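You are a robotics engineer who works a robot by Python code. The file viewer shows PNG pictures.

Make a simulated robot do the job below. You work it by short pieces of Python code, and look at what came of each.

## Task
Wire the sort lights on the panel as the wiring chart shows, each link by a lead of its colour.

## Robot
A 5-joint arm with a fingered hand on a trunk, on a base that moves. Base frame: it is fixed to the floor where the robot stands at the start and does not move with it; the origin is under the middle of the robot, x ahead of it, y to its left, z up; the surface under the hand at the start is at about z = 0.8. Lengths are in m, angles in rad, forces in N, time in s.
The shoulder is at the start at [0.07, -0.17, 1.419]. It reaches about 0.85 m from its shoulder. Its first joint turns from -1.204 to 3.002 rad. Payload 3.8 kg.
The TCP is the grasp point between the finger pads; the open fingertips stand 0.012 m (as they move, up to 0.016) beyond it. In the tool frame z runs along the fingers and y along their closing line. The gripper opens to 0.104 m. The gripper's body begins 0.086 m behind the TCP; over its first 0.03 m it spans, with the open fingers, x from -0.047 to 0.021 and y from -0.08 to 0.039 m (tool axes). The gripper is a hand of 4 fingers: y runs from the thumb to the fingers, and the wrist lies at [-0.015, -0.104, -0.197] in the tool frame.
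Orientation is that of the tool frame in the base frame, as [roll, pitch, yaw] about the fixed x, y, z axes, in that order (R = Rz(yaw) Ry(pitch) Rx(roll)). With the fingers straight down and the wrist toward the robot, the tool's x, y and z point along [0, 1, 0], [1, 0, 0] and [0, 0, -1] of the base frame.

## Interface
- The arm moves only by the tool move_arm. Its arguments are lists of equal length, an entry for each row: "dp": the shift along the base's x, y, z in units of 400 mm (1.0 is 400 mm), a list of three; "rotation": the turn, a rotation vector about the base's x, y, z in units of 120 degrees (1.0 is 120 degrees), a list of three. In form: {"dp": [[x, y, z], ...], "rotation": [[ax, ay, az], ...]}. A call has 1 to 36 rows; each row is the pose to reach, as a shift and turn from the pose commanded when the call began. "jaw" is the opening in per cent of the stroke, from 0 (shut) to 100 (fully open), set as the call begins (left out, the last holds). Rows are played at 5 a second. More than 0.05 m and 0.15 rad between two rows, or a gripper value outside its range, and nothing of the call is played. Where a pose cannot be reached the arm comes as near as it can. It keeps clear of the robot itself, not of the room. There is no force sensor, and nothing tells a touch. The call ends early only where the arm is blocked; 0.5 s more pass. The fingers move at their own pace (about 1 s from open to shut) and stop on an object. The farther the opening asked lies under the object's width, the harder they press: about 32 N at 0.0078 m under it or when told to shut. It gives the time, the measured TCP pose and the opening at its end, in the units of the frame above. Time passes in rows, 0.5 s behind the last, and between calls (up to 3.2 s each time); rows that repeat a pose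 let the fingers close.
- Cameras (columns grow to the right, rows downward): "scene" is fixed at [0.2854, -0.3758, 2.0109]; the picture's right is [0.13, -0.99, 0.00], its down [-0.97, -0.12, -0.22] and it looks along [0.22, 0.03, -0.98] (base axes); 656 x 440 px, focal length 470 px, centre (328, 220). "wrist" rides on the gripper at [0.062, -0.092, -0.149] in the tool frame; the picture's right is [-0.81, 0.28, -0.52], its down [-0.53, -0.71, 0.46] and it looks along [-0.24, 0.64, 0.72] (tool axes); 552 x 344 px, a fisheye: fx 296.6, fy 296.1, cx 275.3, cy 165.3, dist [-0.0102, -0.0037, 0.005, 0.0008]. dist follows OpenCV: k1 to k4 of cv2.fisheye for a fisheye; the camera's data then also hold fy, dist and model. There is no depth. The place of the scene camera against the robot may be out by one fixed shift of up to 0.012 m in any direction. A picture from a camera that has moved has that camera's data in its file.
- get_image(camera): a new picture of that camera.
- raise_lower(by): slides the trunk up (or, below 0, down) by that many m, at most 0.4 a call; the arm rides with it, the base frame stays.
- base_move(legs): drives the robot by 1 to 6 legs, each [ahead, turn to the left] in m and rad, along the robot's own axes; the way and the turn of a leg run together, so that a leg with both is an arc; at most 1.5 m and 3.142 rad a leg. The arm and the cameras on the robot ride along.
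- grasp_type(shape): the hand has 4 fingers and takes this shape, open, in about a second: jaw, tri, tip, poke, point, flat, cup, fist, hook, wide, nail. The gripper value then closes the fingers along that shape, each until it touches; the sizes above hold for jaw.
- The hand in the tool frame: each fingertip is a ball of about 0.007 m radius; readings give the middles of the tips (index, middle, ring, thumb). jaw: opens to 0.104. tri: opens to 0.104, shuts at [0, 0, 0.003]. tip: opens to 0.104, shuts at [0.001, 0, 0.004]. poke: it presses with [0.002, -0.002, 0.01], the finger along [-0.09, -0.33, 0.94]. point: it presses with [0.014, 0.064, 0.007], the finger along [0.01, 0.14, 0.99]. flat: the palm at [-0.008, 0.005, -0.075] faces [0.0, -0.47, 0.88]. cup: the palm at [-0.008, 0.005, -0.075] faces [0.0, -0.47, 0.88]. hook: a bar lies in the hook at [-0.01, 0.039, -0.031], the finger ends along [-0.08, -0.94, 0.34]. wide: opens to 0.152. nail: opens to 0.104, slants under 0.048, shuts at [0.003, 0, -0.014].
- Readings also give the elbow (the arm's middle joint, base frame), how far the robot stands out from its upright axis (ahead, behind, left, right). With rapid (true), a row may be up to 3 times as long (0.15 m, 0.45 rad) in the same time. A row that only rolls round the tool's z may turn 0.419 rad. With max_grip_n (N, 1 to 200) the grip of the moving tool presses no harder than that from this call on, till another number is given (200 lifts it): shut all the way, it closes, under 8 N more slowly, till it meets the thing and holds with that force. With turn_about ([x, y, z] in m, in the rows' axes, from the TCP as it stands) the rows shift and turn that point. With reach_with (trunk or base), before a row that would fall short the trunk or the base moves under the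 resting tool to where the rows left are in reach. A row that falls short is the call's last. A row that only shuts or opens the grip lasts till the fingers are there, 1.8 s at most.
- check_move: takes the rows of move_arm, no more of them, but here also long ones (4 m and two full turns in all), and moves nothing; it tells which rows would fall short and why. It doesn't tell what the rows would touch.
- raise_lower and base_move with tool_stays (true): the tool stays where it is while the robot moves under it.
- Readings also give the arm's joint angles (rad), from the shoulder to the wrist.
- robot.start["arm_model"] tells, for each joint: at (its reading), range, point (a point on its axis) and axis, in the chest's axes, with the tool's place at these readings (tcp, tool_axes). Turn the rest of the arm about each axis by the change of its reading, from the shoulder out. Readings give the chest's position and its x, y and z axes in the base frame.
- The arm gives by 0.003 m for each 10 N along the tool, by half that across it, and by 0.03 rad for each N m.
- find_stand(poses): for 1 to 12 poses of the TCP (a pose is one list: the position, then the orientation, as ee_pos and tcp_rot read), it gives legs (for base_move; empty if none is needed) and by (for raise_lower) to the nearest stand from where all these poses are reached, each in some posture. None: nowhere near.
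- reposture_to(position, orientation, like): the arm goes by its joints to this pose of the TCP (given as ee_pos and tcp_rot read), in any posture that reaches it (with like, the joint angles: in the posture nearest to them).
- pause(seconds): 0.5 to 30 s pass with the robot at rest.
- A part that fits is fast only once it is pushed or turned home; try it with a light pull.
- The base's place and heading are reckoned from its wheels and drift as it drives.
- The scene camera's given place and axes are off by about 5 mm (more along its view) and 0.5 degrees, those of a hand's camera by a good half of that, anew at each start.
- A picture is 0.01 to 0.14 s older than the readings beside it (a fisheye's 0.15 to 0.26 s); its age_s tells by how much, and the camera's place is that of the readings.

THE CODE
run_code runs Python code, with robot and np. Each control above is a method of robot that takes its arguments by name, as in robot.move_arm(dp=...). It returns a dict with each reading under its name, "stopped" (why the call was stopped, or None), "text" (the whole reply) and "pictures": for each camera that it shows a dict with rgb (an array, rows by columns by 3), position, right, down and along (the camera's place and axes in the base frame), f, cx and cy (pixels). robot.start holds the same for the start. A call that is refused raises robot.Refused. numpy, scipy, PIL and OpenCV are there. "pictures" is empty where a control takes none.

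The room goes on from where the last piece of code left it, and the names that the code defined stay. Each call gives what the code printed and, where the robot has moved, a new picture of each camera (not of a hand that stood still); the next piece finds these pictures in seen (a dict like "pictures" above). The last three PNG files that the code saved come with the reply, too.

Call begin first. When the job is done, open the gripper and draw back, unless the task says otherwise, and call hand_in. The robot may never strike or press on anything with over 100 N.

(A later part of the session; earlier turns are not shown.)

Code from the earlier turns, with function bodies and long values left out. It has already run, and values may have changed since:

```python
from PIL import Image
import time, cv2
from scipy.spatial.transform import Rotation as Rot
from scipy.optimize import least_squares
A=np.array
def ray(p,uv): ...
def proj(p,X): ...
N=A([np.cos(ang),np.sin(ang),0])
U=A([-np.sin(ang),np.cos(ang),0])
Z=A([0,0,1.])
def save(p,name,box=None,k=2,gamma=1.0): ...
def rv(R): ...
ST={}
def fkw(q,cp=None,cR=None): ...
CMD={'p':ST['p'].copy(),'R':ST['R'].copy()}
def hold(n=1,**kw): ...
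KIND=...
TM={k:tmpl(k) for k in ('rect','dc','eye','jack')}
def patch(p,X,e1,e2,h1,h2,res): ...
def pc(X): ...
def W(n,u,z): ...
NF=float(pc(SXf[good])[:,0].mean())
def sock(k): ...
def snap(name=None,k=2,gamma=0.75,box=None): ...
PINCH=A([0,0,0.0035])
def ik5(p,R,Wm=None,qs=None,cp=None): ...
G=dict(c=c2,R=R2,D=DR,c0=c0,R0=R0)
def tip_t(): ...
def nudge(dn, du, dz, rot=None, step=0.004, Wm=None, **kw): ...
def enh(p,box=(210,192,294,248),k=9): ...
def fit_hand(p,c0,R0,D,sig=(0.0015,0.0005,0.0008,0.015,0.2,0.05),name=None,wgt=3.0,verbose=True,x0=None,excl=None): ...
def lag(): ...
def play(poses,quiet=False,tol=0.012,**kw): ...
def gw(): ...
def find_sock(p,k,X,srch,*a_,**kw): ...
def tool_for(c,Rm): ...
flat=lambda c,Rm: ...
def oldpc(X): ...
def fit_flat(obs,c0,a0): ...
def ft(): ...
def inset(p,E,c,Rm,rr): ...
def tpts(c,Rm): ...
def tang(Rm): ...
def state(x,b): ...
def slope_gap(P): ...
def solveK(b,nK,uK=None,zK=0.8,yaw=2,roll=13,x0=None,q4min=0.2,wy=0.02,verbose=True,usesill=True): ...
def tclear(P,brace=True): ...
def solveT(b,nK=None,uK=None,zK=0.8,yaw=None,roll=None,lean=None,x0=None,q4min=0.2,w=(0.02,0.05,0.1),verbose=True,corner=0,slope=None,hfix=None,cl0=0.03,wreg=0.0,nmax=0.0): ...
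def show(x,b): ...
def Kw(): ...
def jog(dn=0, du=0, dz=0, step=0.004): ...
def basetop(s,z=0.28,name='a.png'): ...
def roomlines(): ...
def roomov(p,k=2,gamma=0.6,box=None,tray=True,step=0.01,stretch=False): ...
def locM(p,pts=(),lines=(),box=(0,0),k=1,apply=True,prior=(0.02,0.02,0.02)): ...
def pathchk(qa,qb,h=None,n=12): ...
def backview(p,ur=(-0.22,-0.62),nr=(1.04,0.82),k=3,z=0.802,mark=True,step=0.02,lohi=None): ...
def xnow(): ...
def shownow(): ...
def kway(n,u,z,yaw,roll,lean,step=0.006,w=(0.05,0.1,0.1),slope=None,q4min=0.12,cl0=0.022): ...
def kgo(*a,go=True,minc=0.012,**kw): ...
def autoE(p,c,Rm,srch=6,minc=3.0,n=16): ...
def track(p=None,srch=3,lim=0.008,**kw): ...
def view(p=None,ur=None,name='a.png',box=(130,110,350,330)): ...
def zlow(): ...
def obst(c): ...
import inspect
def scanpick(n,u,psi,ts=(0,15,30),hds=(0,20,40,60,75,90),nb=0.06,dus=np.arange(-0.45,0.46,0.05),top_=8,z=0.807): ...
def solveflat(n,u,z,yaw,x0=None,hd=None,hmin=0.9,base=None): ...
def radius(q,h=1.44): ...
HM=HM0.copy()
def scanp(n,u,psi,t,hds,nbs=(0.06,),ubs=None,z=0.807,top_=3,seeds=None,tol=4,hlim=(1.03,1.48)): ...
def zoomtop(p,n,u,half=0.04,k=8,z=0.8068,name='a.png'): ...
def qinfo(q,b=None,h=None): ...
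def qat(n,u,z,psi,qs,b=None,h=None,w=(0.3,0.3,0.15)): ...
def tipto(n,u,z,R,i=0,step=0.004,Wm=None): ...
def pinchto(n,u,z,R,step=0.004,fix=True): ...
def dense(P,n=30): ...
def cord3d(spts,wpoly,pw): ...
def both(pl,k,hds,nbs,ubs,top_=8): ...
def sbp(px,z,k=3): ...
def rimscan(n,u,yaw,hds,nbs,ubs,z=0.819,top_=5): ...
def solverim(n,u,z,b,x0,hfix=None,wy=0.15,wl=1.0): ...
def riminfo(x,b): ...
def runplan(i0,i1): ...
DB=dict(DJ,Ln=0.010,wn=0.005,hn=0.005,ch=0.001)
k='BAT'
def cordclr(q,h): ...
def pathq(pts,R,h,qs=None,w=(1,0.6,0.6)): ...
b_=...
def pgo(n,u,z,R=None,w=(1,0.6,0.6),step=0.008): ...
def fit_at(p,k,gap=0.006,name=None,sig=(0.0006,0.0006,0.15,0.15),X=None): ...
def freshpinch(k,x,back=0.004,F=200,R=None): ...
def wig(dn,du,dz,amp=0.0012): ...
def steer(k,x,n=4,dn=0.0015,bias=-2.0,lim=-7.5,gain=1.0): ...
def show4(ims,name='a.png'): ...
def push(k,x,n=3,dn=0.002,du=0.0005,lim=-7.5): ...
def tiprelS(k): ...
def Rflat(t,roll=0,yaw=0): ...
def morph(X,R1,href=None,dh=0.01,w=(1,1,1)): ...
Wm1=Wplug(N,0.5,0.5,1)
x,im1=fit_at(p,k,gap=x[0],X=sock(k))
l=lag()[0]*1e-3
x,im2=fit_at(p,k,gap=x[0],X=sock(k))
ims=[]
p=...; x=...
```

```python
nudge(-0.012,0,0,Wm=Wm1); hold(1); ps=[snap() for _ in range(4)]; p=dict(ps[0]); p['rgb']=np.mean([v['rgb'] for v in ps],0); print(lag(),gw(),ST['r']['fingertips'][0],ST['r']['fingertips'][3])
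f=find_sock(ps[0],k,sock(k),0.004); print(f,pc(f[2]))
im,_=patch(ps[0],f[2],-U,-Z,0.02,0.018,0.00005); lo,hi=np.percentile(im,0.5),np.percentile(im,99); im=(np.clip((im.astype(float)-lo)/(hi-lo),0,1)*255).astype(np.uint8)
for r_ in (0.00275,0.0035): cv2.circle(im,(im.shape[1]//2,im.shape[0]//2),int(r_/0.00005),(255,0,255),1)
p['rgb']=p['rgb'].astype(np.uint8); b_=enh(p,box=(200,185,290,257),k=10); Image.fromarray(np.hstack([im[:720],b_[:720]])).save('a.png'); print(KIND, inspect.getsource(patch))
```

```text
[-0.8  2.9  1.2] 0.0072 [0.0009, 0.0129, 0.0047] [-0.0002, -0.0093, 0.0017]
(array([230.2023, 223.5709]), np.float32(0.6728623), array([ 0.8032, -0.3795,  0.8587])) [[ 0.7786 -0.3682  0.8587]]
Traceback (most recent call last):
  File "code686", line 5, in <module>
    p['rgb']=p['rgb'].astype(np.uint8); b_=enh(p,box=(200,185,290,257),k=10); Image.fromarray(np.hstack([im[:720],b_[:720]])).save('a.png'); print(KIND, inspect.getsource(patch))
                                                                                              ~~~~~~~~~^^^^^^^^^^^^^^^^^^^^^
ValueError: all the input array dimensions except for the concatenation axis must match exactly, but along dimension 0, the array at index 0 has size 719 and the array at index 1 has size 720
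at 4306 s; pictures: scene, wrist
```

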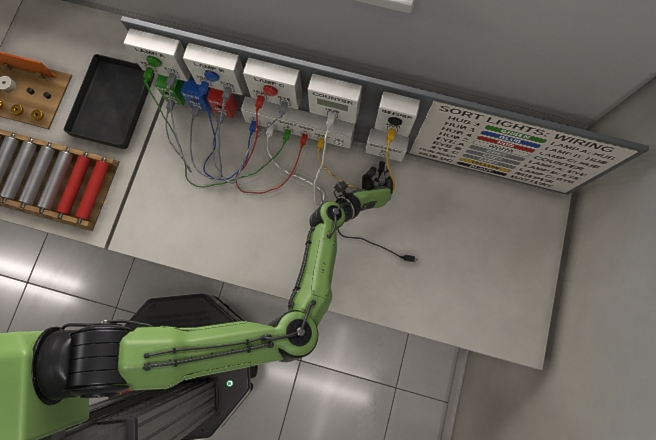

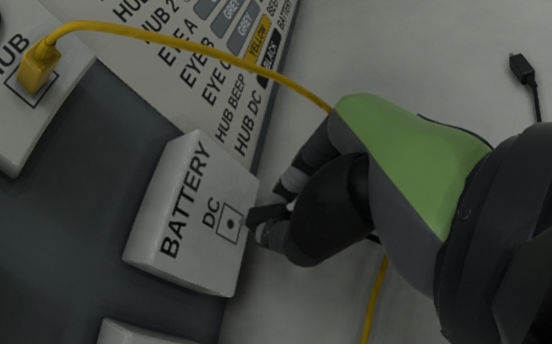

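```python
Image.fromarray(np.hstack([im[:715],b_[:715]])).save('a.png'); print(KIND); print({k_:v.shape for k_,v in TM.items()}); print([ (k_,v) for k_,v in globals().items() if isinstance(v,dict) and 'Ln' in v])
Image.fromarray(np.hstack([cv2.resize((np.clip((v-v.min())/(v.max()-v.min()),0,1)*255).astype(np.uint8),(400,372)) for v in TM.values()])).save('b.png')
```

```text
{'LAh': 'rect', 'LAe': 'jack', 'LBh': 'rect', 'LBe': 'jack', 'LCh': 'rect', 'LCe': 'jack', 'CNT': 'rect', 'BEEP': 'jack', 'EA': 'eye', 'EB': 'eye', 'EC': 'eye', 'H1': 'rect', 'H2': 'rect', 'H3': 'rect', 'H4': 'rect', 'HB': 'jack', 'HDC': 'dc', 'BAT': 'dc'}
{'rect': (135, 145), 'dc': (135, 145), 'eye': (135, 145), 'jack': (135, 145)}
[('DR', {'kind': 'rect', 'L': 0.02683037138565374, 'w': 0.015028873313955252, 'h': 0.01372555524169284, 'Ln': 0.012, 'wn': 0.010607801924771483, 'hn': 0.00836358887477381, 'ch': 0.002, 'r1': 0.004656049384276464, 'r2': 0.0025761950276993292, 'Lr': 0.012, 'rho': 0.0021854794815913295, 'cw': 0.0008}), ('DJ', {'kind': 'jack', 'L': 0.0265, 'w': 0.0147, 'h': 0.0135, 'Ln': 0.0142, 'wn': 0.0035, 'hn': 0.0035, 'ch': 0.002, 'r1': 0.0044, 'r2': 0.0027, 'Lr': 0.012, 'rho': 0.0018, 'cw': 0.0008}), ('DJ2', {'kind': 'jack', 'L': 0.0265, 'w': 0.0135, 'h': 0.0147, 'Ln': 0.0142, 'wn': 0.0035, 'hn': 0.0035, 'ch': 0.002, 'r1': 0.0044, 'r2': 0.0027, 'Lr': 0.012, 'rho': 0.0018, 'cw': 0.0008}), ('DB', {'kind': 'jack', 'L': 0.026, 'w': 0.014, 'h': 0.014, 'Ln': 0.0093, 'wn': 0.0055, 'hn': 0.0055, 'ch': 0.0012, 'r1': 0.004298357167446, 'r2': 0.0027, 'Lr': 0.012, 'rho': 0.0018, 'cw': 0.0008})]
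at 4306 s; pictures: a.png, b.png
```

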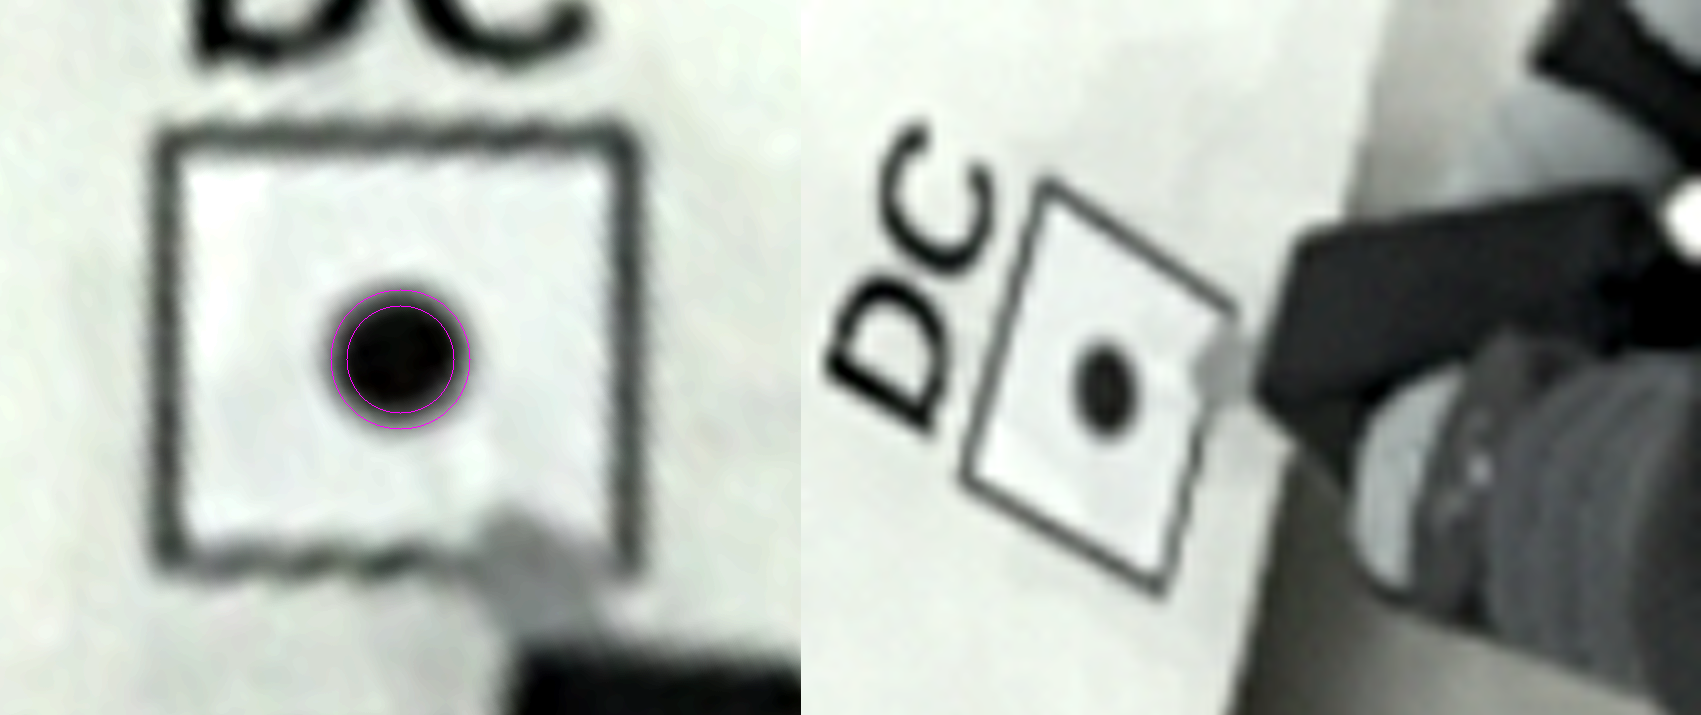

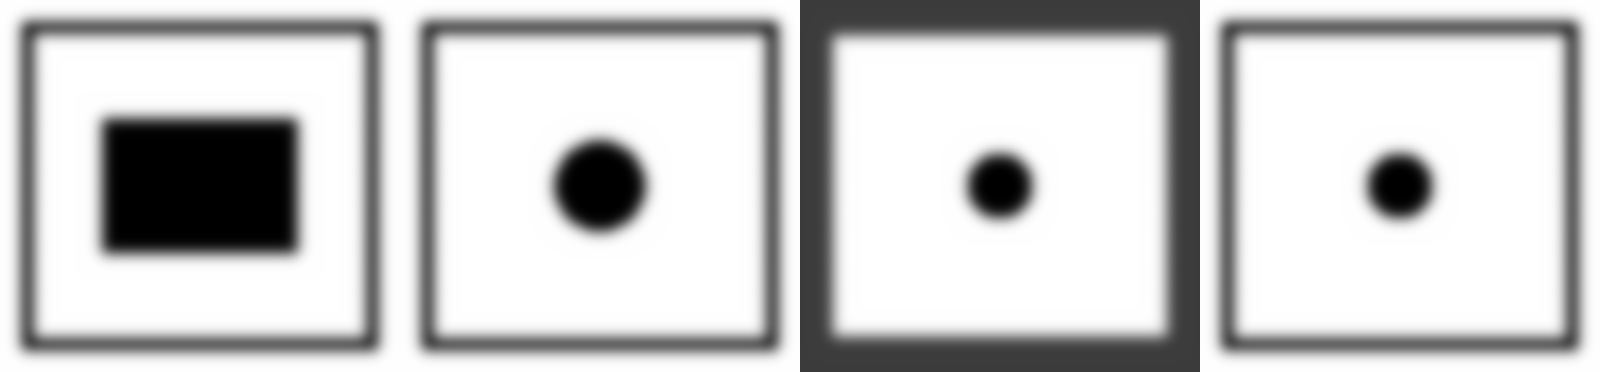

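```python
def gnorm(p):
    g=p['rgb'].astype(np.float32).mean(2); g=cv2.GaussianBlur(g,(0,0),0.7); return np.clip(g/np.maximum(cv2.GaussianBlur(g,(0,0),9),5)*150,0,255).astype(np.uint8)
def moved(p,dx,dr):
    Q=Rot.from_rotvec(dr).as_matrix(); c=dict(p); o=p['tp']; c.update(position=o+dx+Q@(p['position']-o),right=Q@p['right'],down=Q@p['down'],along=Q@p['along'],tp=o+dx,tR=Q@p['tR']); return c
REF={}
def setref(p,k,rects,Xs=None):
    if Xs is None: Xs=find_sock(p,k,sock(k),0.004)[2]
    p=moved(p,sock(k)-Xs,np.zeros(3)); m=np.zeros(p['rgb'].shape[:2],np.uint8)
    for (u0,u1,z0,z1) in rects:
        X=A([W(NF,u_,z_) for u_ in np.linspace(u0,u1,5) for z_ in np.linspace(z0,z1,5)]); cv2.fillConvexPoly(m,cv2.convexHull(proj(p,X).astype(np.int32)),255)
    m[cv2.dilate(HM.astype(np.uint8),np.ones((15,15),np.uint8))>0]=0; m[195:255,236:300]=0; g=gnorm(p)
    uv=cv2.goodFeaturesToTrack(g,60,0.08,5,mask=m)[:,0]; d=ray(p,uv); X=p['position']+d*((W(NF,0,0)-p['position'])@N/(d@N))[:,None]; REF.update(p=p,g=g,uv=uv,X=X); print('features',len(uv)); return p
def vtrack(p,verbose=False):
    g=gnorm(p); uv0=REF['uv'].astype(np.float32); X=REF['X']; pr=proj(p,X).astype(np.float32)
    uv,st,err=cv2.calcOpticalFlowPyrLK(REF['g'],g,uv0[:,None],pr[:,None].copy(),winSize=(11,11),maxLevel=0,flags=cv2.OPTFLOW_USE_INITIAL_FLOW,criteria=(3,40,0.005)); uv=uv[:,0]
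    ok=(st[:,0]>0)&(np.linalg.norm(uv-pr,axis=1)<6)&~((uv[:,0]>236)&(uv[:,1]>198)&(uv[:,1]<258))&(uv.min(1)>6)
    o=least_squares(lambda x:np.r_[((proj(moved(p,x[:3],x[3:]),X[ok])-uv[ok])/0.15).ravel(),x[:3]/0.001,x[3:]/0.002],np.zeros(6),loss='cauchy',f_scale=1.5,x_scale=0.001); c=moved(p,o.x[:3],o.x[3:])
    c['lag']=np.round(np.stack([N,U,Z])@(c['tp']-CMD['p'])*1e3,2); c['rms']=round(float(np.median(np.abs(o.fun[:-6]))*0.15),2); c['nf']=int(ok.sum()); return c
RB=[(-0.405,-0.33,0.84,0.905),(-0.405,-0.33,0.99,1.06)]
p0r=setref(ps[0],k,RB); a_=p0r['rgb'].copy()
for uv in REF['uv']: cv2.circle(a_,tuple(int(v) for v in uv),1,(255,0,255),-1)
save(a_,'a.png',k=2)
for v in ps[1:]: c=vtrack(v); print(c['lag'],c['rms'],c['nf'])
TILT=np.radians(67); G['R']=ST['R'].T@np.stack([N,U,Z],1); G['c']=ST['R'].T@(sock(k)-(0.0086+0.012+0.013)*N-p0r['tp']); c_,R_=fit_hand(ps[0],G['c'],G['R'],DB,sig=(0.002,0.001,0.001,0.05,0.06,0.06),name='b.png'); G.update(c=c_,R=R_)
def vwhere(c,k):
    M=np.stack([N,U,Z]); return np.round(M@(c['tp']+c['tR']@tip_t()-sock(k))*1e3,1),np.round(np.degrees(rv(M@c['tR']@G['R'])),1)
print(vwhere(p0r,k))
```

```text
features 60
[-0.83  2.81 -0.45] 0.0 56
[-0.83  2.81 -0.45] 0.01 56
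[-0.82  2.81 -0.45] 0.0 56
in hand: centre [ 1.6 -2.4  0.2] roll,pitch,yaw [-6.6 -4.3  1.8] tip [23.8 -1.6  1.9] cost 0.17
(array([-11.6,   0. ,   1.2]), array([ 4.3, -2.2,  1.6]))
at 4306 s; pictures: a.png, b.png
```

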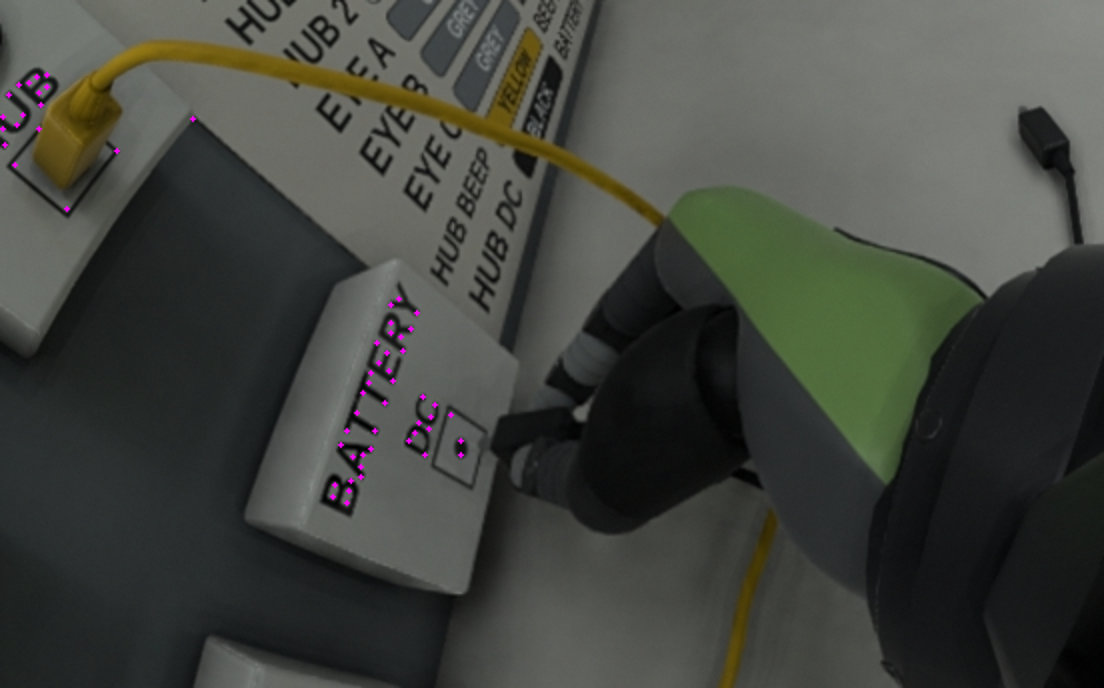

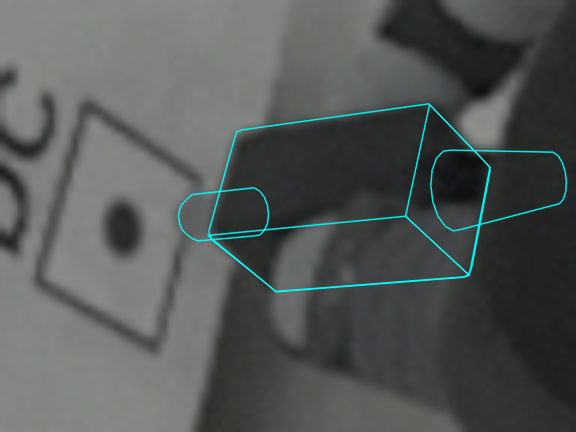

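```python
keep=np.linalg.norm(REF['X']-sock(k),axis=1)>0.008; REF['X']=REF['X'][keep]; REF['uv']=REF['uv'][keep]
def step(dn=0,du=0,dz=0,rot=None,fit=False,Wm=None):
    nudge(dn*1e-3,du*1e-3,dz*1e-3,rot=None if rot is None else np.radians(rot),Wm=Wm1 if Wm is None else Wm,tol=0.02); hold(1); c=vtrack(snap()); t,e=vwhere(c,k); f=ST['r']['fingertips']
    print('lag',c['lag'],'tip',t,e,'gw',gw(),'f',np.round(A(f[0])*1e3,1),np.round(A(f[3])*1e3,1),c['rms']); return c,t,e
c,t,e=step(5,0,-1.2,rot=A([-1.5,2.2,-1.6])); c,t,e=step(3,-t[1],-t[2]); ims=[]
for i in range(9):
    c,t,e=step(1,*((-t[1],-t[2]) if t[0]<-1.5 else (0,0))); ims.append(enh(c,box=(215,195,285,250),k=6))
    if c['lag'][0]<-2.6: break
while len(ims)%3: ims.append(ims[-1]*0)
save(np.vstack([np.hstack(ims[i:i+3]) for i in range(0,len(ims),3)]),'a.png',k=1)
```

```text
lag [-1.14  3.02 -0.95] tip [-6.9  0.3 -0.5] [ 2.5 -0.4  0. ] gw 0.0072 f [ 0.9 12.9  4.7] [-0.2 -9.3  1.7] 0.09
lag [-1.1   1.85 -0.24] tip [-3.9 -1.2  0.7] [ 2.4 -0.5 -0. ] gw 0.0072 f [ 0.9 12.9  4.7] [-0.2 -9.3  1.7] 0.08
lag [-0.68  2.24  0.24] tip [-2.5  0.4  0.5] [ 2.4 -0.5 -0. ] gw 0.0072 f [ 0.9 12.9  4.7] [-0.2 -9.3  1.7] 0.1
lag [-0.65  2.56 -0.34] tip [-1.4  0.3 -0.6] [ 2.5 -0.4  0. ] gw 0.0072 f [ 0.9 12.9  4.7] [-0.2 -9.3  1.7] 0.09
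lag [-1.74  2.45 -0.25] tip [-1.5  0.2 -0.5] [ 2.5 -0.4  0. ] gw 0.0072 f [ 0.9 12.9  4.7] [-0.2 -9.3  1.7] 0.1
lag [-1.89  2.2  -0.71] tip [-0.7 -0.1 -1. ] [ 2.6 -0.4  0. ] gw 0.0072 f [ 0.9 12.9  4.7] [-0.2 -9.3  1.7] 0.09
lag [-1.9   1.81 -0.7 ] tip [ 0.3 -0.5 -1. ] [ 2.5 -0.4 -0.1] gw 0.0072 f [ 0.9 12.9  4.7] [-0.2 -9.3  1.7] 0.1
lag [-2.65  2.1  -0.96] tip [ 0.6 -0.2 -1.2] [ 2.6 -0.4 -0.1] gw 0.0072 f [ 0.9 12.9  4.7] [-0.2 -9.3  1.7] 0.1
at 4313 s; pictures: scene, wrist, a.png
```

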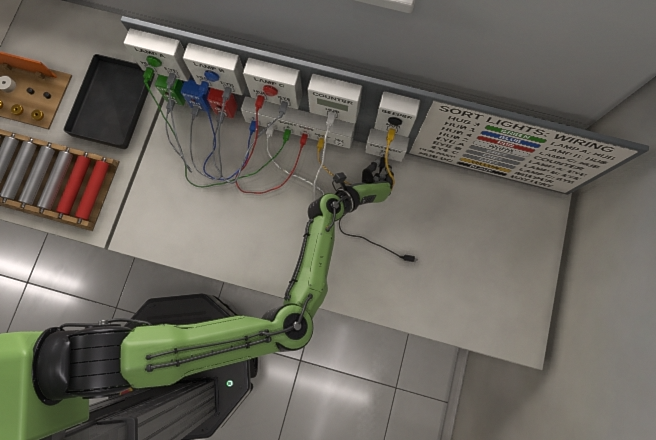

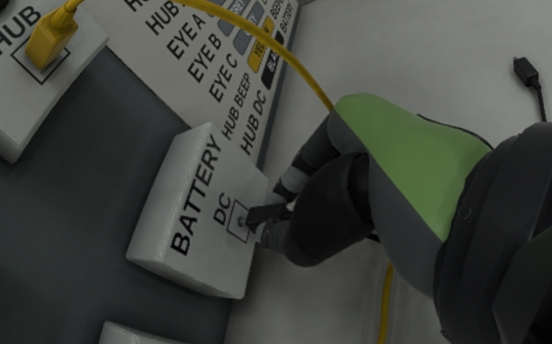

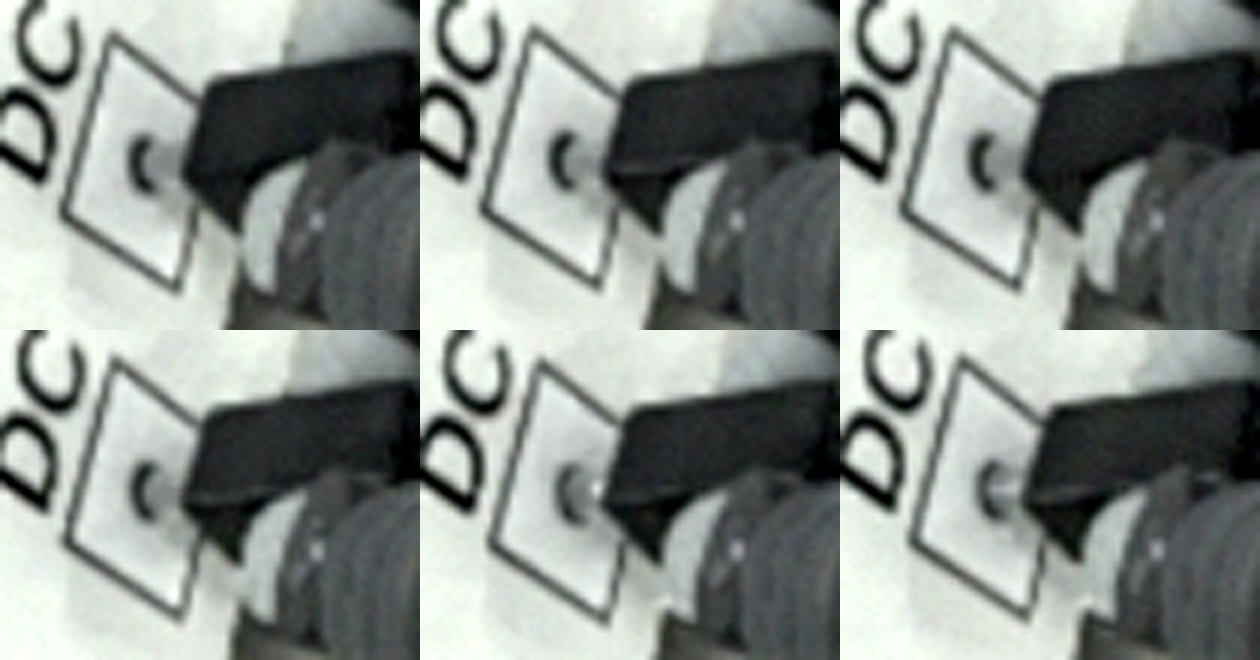

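```python
ims=[]
for d in [(-0.5,0.2,1.3),(1,0,0.2),(1,0,0),(1,0,0),(1,0,0),(1,0,0),(1,0,0),(1,0,0),(1,0,0)]:
    c,t,e=step(*d); ims.append(enh(c,box=(215,195,285,250),k=6))
    if c['lag'][0]<-4.5: break
while len(ims)%3: ims.append(ims[-1]*0)
save(np.vstack([np.hstack(ims[i:i+3]) for i in range(0,len(ims),3)]),'a.png',k=1); x,im=fit_at(c,k,gap=0.005,X=sock(k))
```

```text
lag [-2.01  1.99 -1.16] tip [ 0.7 -0.2 -0.1] [ 2.5 -0.4 -0.2] gw 0.0072 f [ 0.9 12.9  4.7] [-0.2 -9.3  1.7] 0.11
lag [-2.3   2.12 -1.27] tip [ 1.4 -0.  -0.1] [ 2.5 -0.4 -0.2] gw 0.0056 f [ 0.9 12.9  4.7] [-1.1 -7.7  1.7] 0.11
lag [-2.89  2.18 -1.14] tip [1.8 0.  0.1] [ 2.5 -0.3 -0.2] gw 0.0056 f [ 0.9 12.9  4.7] [-0.6 -7.7  1.7] 0.11
lag [-3.63  2.2  -1.08] tip [2.1 0.  0.1] [ 2.5 -0.3 -0.2] gw 0.0056 f [ 0.9 12.9  4.7] [-0.6 -7.7  1.7] 0.1
lag [-3.82  2.14 -1.04] tip [ 2.9 -0.1  0.1] [ 2.5 -0.3 -0.3] gw 0.0082 f [-0.1 15.5  4.9] [-0.6 -7.7  1.7] 0.11
lag [-4.03  1.97 -0.88] tip [ 3.7 -0.2  0.3] [ 2.5 -0.3 -0.2] gw 0.0087 f [-0.1 15.5  4.9] [-2.2 -8.2  1.4] 0.12
lag [-4.37  2.18 -1.36] tip [ 4.3 -0.  -0.2] [ 2.5 -0.3 -0.3] gw 0.0087 f [-0.1 15.5  4.9] [-2.2 -8.2  1.4] 0.12
lag [-4.77  1.68 -0.88] tip [ 4.9 -0.5  0.3] [ 2.5 -0.3 -0.2] gw 0.0087 f [-0.1 15.5  4.9] [-2.2 -8.2  1.4] 0.11
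BAT gap 6.7 off [-0.1  0. ] pitch,yaw,roll [4.  1.2 2.1] cost 0.15
at 4319 s; pictures: scene, wrist, a.png
```

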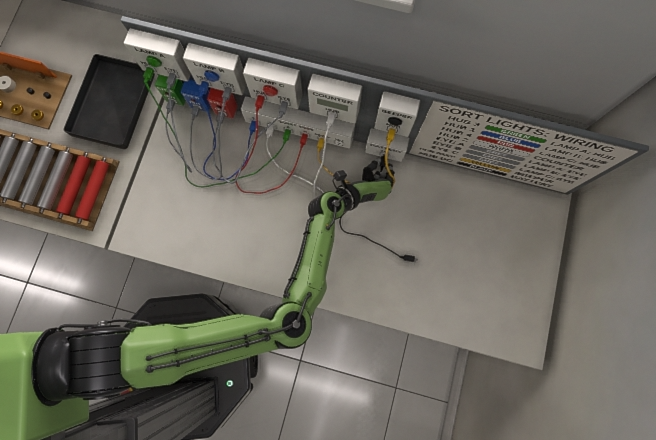

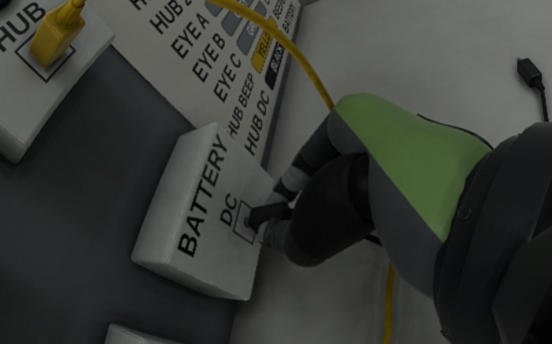

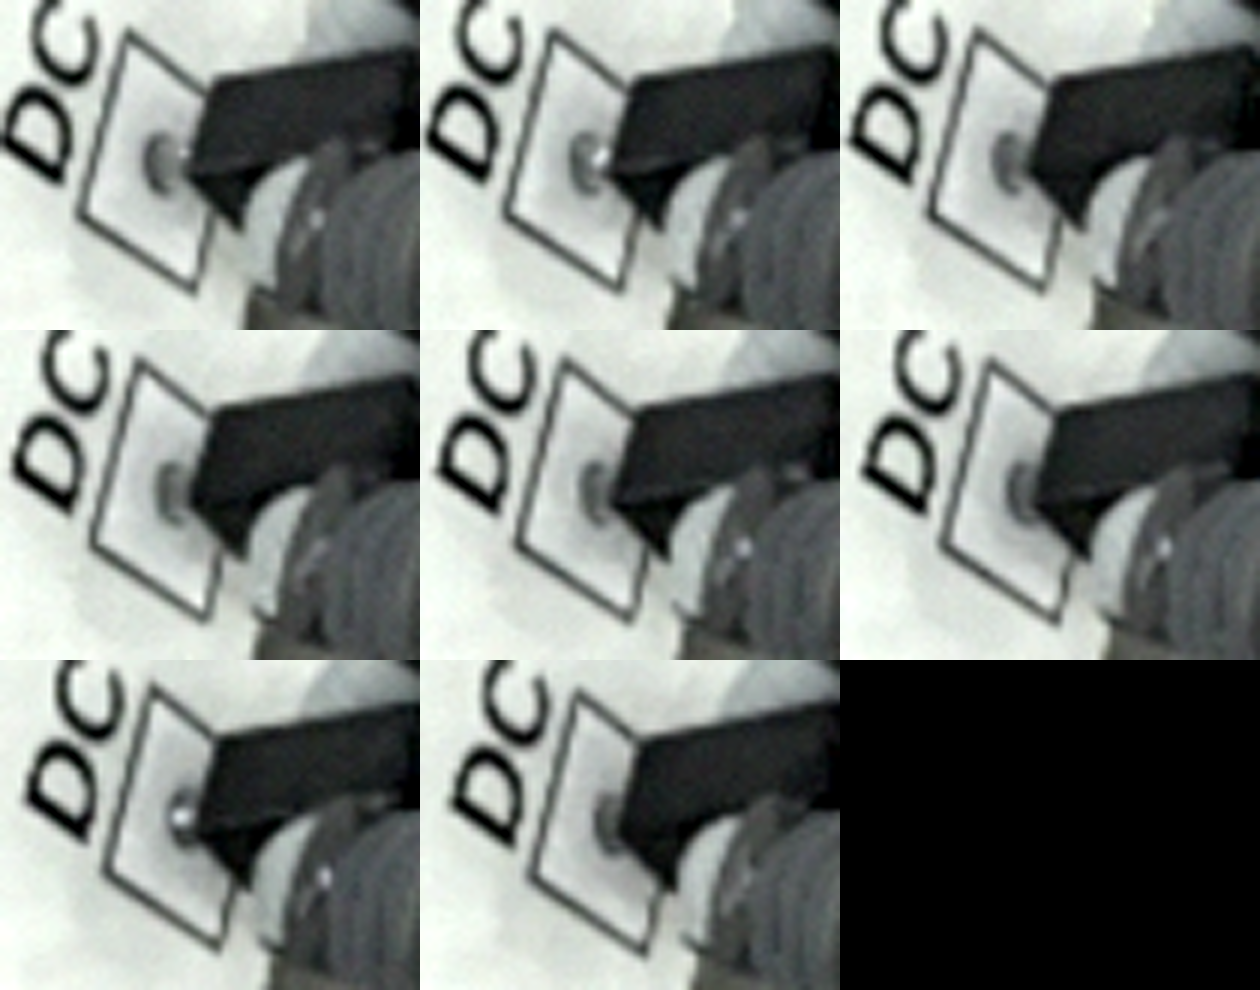

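```python
def rock(dn=0.0,amp=2.0,cyc=2,du=0,dz=0,pat='x',gap=0.006,Wm=None):
    Wm=Wm1 if Wm is None else Wm; p1=CMD['p']+(dn*N+du*U+dz*Z)*1e-3; R0=CMD['R']; q=ST['q']; P=[]; a=amp*1e-3
    seq={'x':[(1,0),(1,0),(-1,0),(-1,0),(0,0),(0,1),(0,1),(0,-1),(0,-1),(0,0)],'o':[(np.cos(t_),np.sin(t_)) for t_ in np.arange(8)*np.pi/4]}[pat]
    for uu,zz in [(0,0)]+seq*cyc+[(0,0)]: x_=p1+a*(uu*U+zz*Z); q=ik5(x_,R0,Wm,q); P.append((x_,fkw(q)[1]))
    play(P,tol=0.02); c=vtrack(snap()); f=ST['r']['fingertips']; x,im=fit_at(c,k,gap=gap,X=sock(k),sig=(0.0002,0.0002,0.1,0.1))
    print('   lag',c['lag'],'tip',vwhere(c,k)[0],'f',np.round(A(f[0])*1e3,1),np.round(A(f[3])*1e3,1)); return c,x,im
ims=[]
for dn,amp in ((0,1.5),(0.5,2.5),(1,2.5),(1,2.5)):
    c,x,im=rock(dn,amp,gap=x[0]); ims.append(im)
show4(ims)
```

```text
BAT gap 6.1 off [-0.1  0. ] pitch,yaw,roll [2.6 3.4 1. ] cost 0.17
   lag [-3.97  1.76 -0.77] tip [ 5.7 -0.4  0.4] f [ 0.5 16.   5. ] [-2.1 -7.   1.1]
BAT gap 6.6 off [0.1 0. ] pitch,yaw,roll [6.5 2.6 1.8] cost 0.21
   lag [-4.09  2.14 -0.49] tip [ 6.1 -0.   0.7] f [ 0.5 16.   5. ] [-3.2 -5.6  0.8]
BAT gap 6.6 off [0. 0.] pitch,yaw,roll [7.1 2.2 0. ] cost 0.24
   lag [-4.77  2.27 -0.81] tip [6.4 0.1 0.4] f [ 0.5 16.   5. ] [-3.2 -5.6  0.8]
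BAT gap 6.4 off [ 0. -0.] pitch,yaw,roll [6.6 2.4 1.3] cost 0.23
   lag [-5.35  2.41 -0.56] tip [6.9 0.3 0.6] f [ 0.5 16.   5. ] [-3.2 -5.6  0.8]
at 4338 s; pictures: scene, wrist, a.png
```

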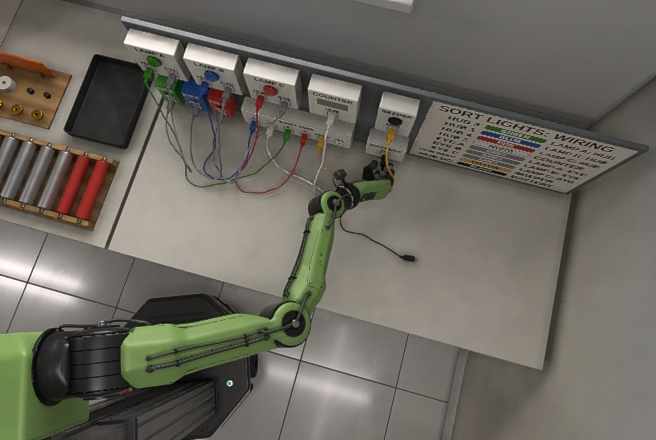

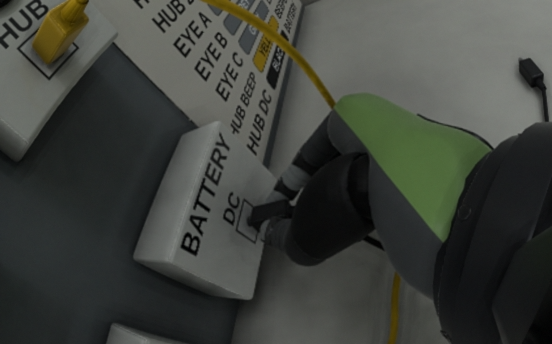

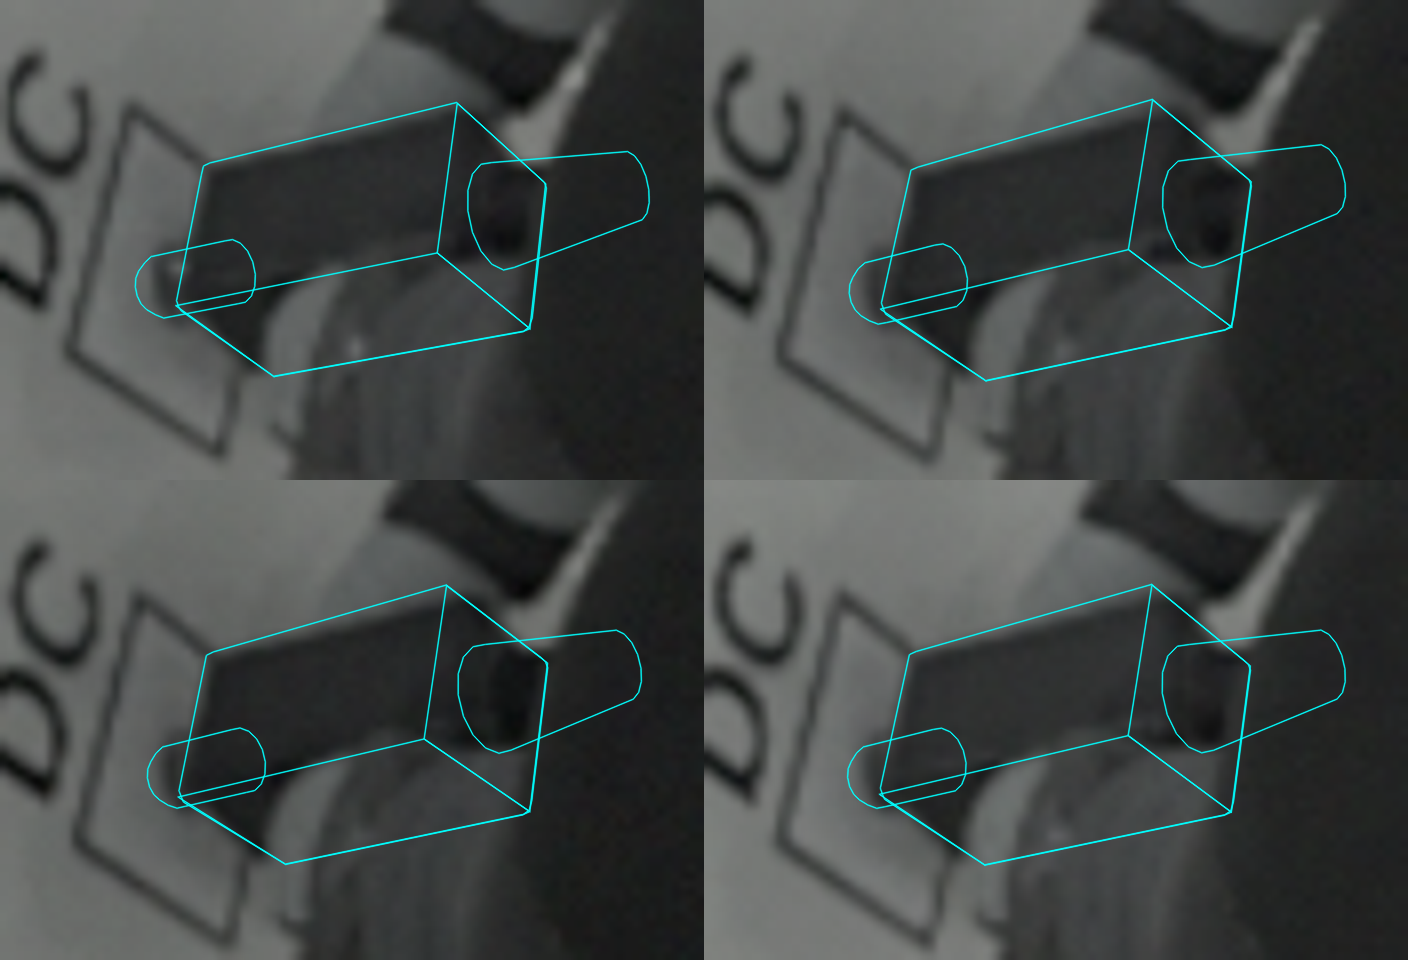

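```python
import inspect
print(DB, PINCH)
p=snap(); save(p['rgb'],'a.png',k=2); save(enh(p,box=(170,140,330,270),k=7),'b.png',k=1)
```

```text
{'kind': 'jack', 'L': 0.026, 'w': 0.014, 'h': 0.014, 'Ln': 0.0093, 'wn': 0.0055, 'hn': 0.0055, 'ch': 0.0012, 'r1': 0.004298357167446, 'r2': 0.0027, 'Lr': 0.012, 'rho': 0.0018, 'cw': 0.0008} [0.     0.     0.0035]
at 4338 s; pictures: a.png, b.png
```

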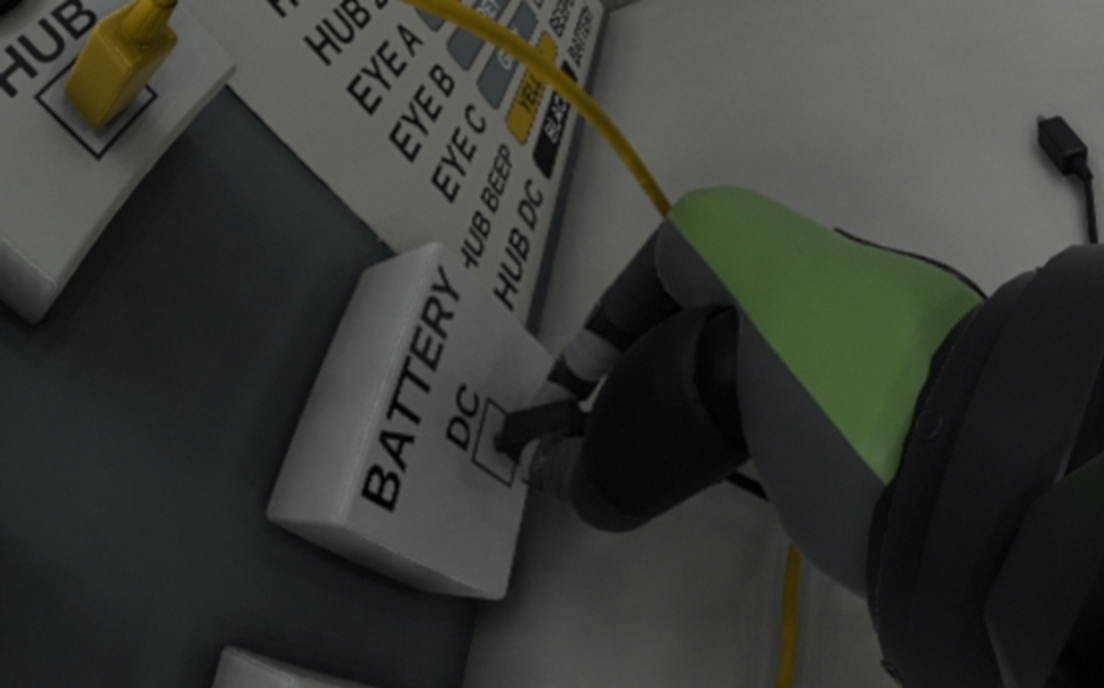

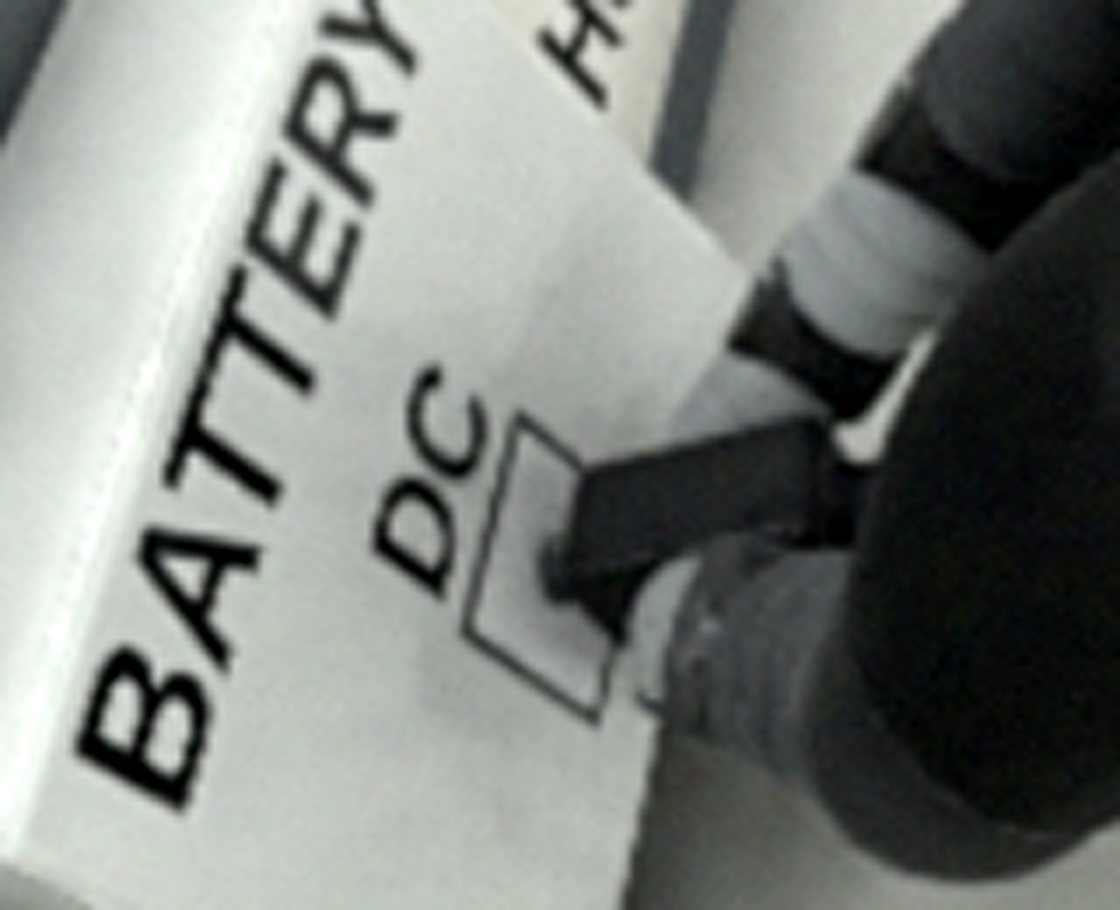

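```python
c=vtrack(p); x,im=fit_at(c,k,gap=0.006,X=sock(k),sig=(0.0002,0.0002,0.1,0.1)); print(c['lag'],lag(),vwhere(c,k))
M_=np.stack([N,U,Z])
tp_=c['tp']+A(ST['r']['fingertips'])@c['tR'].T
print(np.round((tp_-sock(k))@M_.T*1e3,1))
print(ST['r']['fingertips'],ST['q'],np.round(M_@ST['R'],2))
print(np.round(Wm1,2))
print(ST['r']['text'])
save(im,'a.png',k=1)
```

```text
BAT gap 6.4 off [ 0. -0.] pitch,yaw,roll [6.4 1.8 0.3] cost 0.22
[-5.34  2.4  -0.56] [-5.6  3.2 -0.7] (array([6.9, 0.3, 0.6]), array([ 2.4, -0.2, -0.2]))
[[-16.  -13.   -2. ]
 [-74.6   4.1  21.6]
 [-90.3   8.   10.8]
 [-20.6   8.7   0.1]]
[[0.0005, 0.016, 0.005], [-0.008, -0.0023, -0.0573], [-0.0252, -0.0039, -0.0662], [-0.0032, -0.0056, 0.0008]] [ 0.014  1.031  1.203 -0.752  2.707] [[ 0.45 -0.04  0.89]
 [-0.16 -0.99  0.04]
 [ 0.88 -0.16 -0.45]]
[[ 0.5  -0.02  0.  ]
 [ 0.02  0.5  -0.  ]
 [ 0.    0.    1.  ]]
time_s: 4337.5
ee_pos: [0.783, -0.3755, 0.8592]
tcp_rot: [-2.803, -1.069, -0.372]
grip_width: 0.0061
shape: tip
fingertips: [[0.0005, 0.016, 0.005], [-0.008, -0.0023, -0.0573], [-0.0252, -0.0039, -0.0662], [-0.0032, -0.0056, 0.0008]]
joint angles: [0.014, 1.031, 0.0, 1.203, 0.0, -0.752, 2.707]
elbow: [0.3313, -0.2525, 1.0126]
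joints allow a turn about the tool's z of: [0.0, 0.0]
trunk travel left (down, up): [-0.642, 0.298]
robot x, y, heading: [0.0833, 0.1486, 0.335]
stands out: [0.503, 0.272, 0.309, 0.759]
chest position: [0.0843, 0.1513, 1.1882]
chest axes: [[0.945, 0.3272, 0.0013], [-0.3272, 0.945, 0.0], [-0.0012, -0.0004, 1.0]]
at 4338 s; pictures: a.png
```

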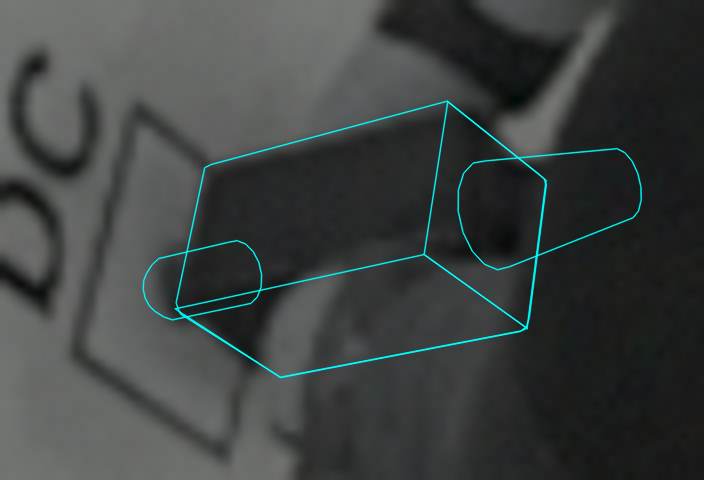

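```python
def look(gap=0.005,sig=(0.0002,0.0002,0.1,0.1),q=False):
    c=vtrack(snap()); x,im=fit_at(c,k,gap=gap,X=sock(k),sig=sig); f=A(ST['r']['fingertips'])
    tp_=(c['tp']+f[[0,3]]@c['tR'].T-sock(k))@np.stack([N,U,Z],1)*1e3
    print('   lag',c['lag'],'tips',np.round(tp_,1).tolist(),'f',np.round(f[0]*1e3,1),np.round(f[3]*1e3,1),c['rms']); return c,x,im
ims=[]
nudge(0,0,-0.0015,Wm=Wm1,tol=0.02); hold(1); c,x,im=look(0.006); ims.append(im)
nudge(0.004,0.0005,0,Wm=Wm1,tol=0.02); c,x,im=look(0.005); ims.append(im)
show4(ims)
```

```text
BAT gap 7.1 off [ 0.1 -0.1] pitch,yaw,roll [ 9.1  1.7 -1.8] cost 0.23
   lag [-5.29  2.45  0.88] tips [[-15.9, -13.0, -2.0], [-20.5, 8.7, 0.0]] f [ 0.5 16.   5. ] [-3.2 -5.6  0.8] 0.13
BAT gap 6.3 off [-0.  0.] pitch,yaw,roll [ 5.5  2.7 -0.7] cost 0.23
   lag [-8.88  2.06  0.75] tips [[-15.6, -14.4, -3.2], [-20.8, 9.6, 0.6]] f [-0.3 17.7  5.4] [-3.  -6.4 -0.1] 0.12
at 4339 s; pictures: scene, wrist, a.png
```

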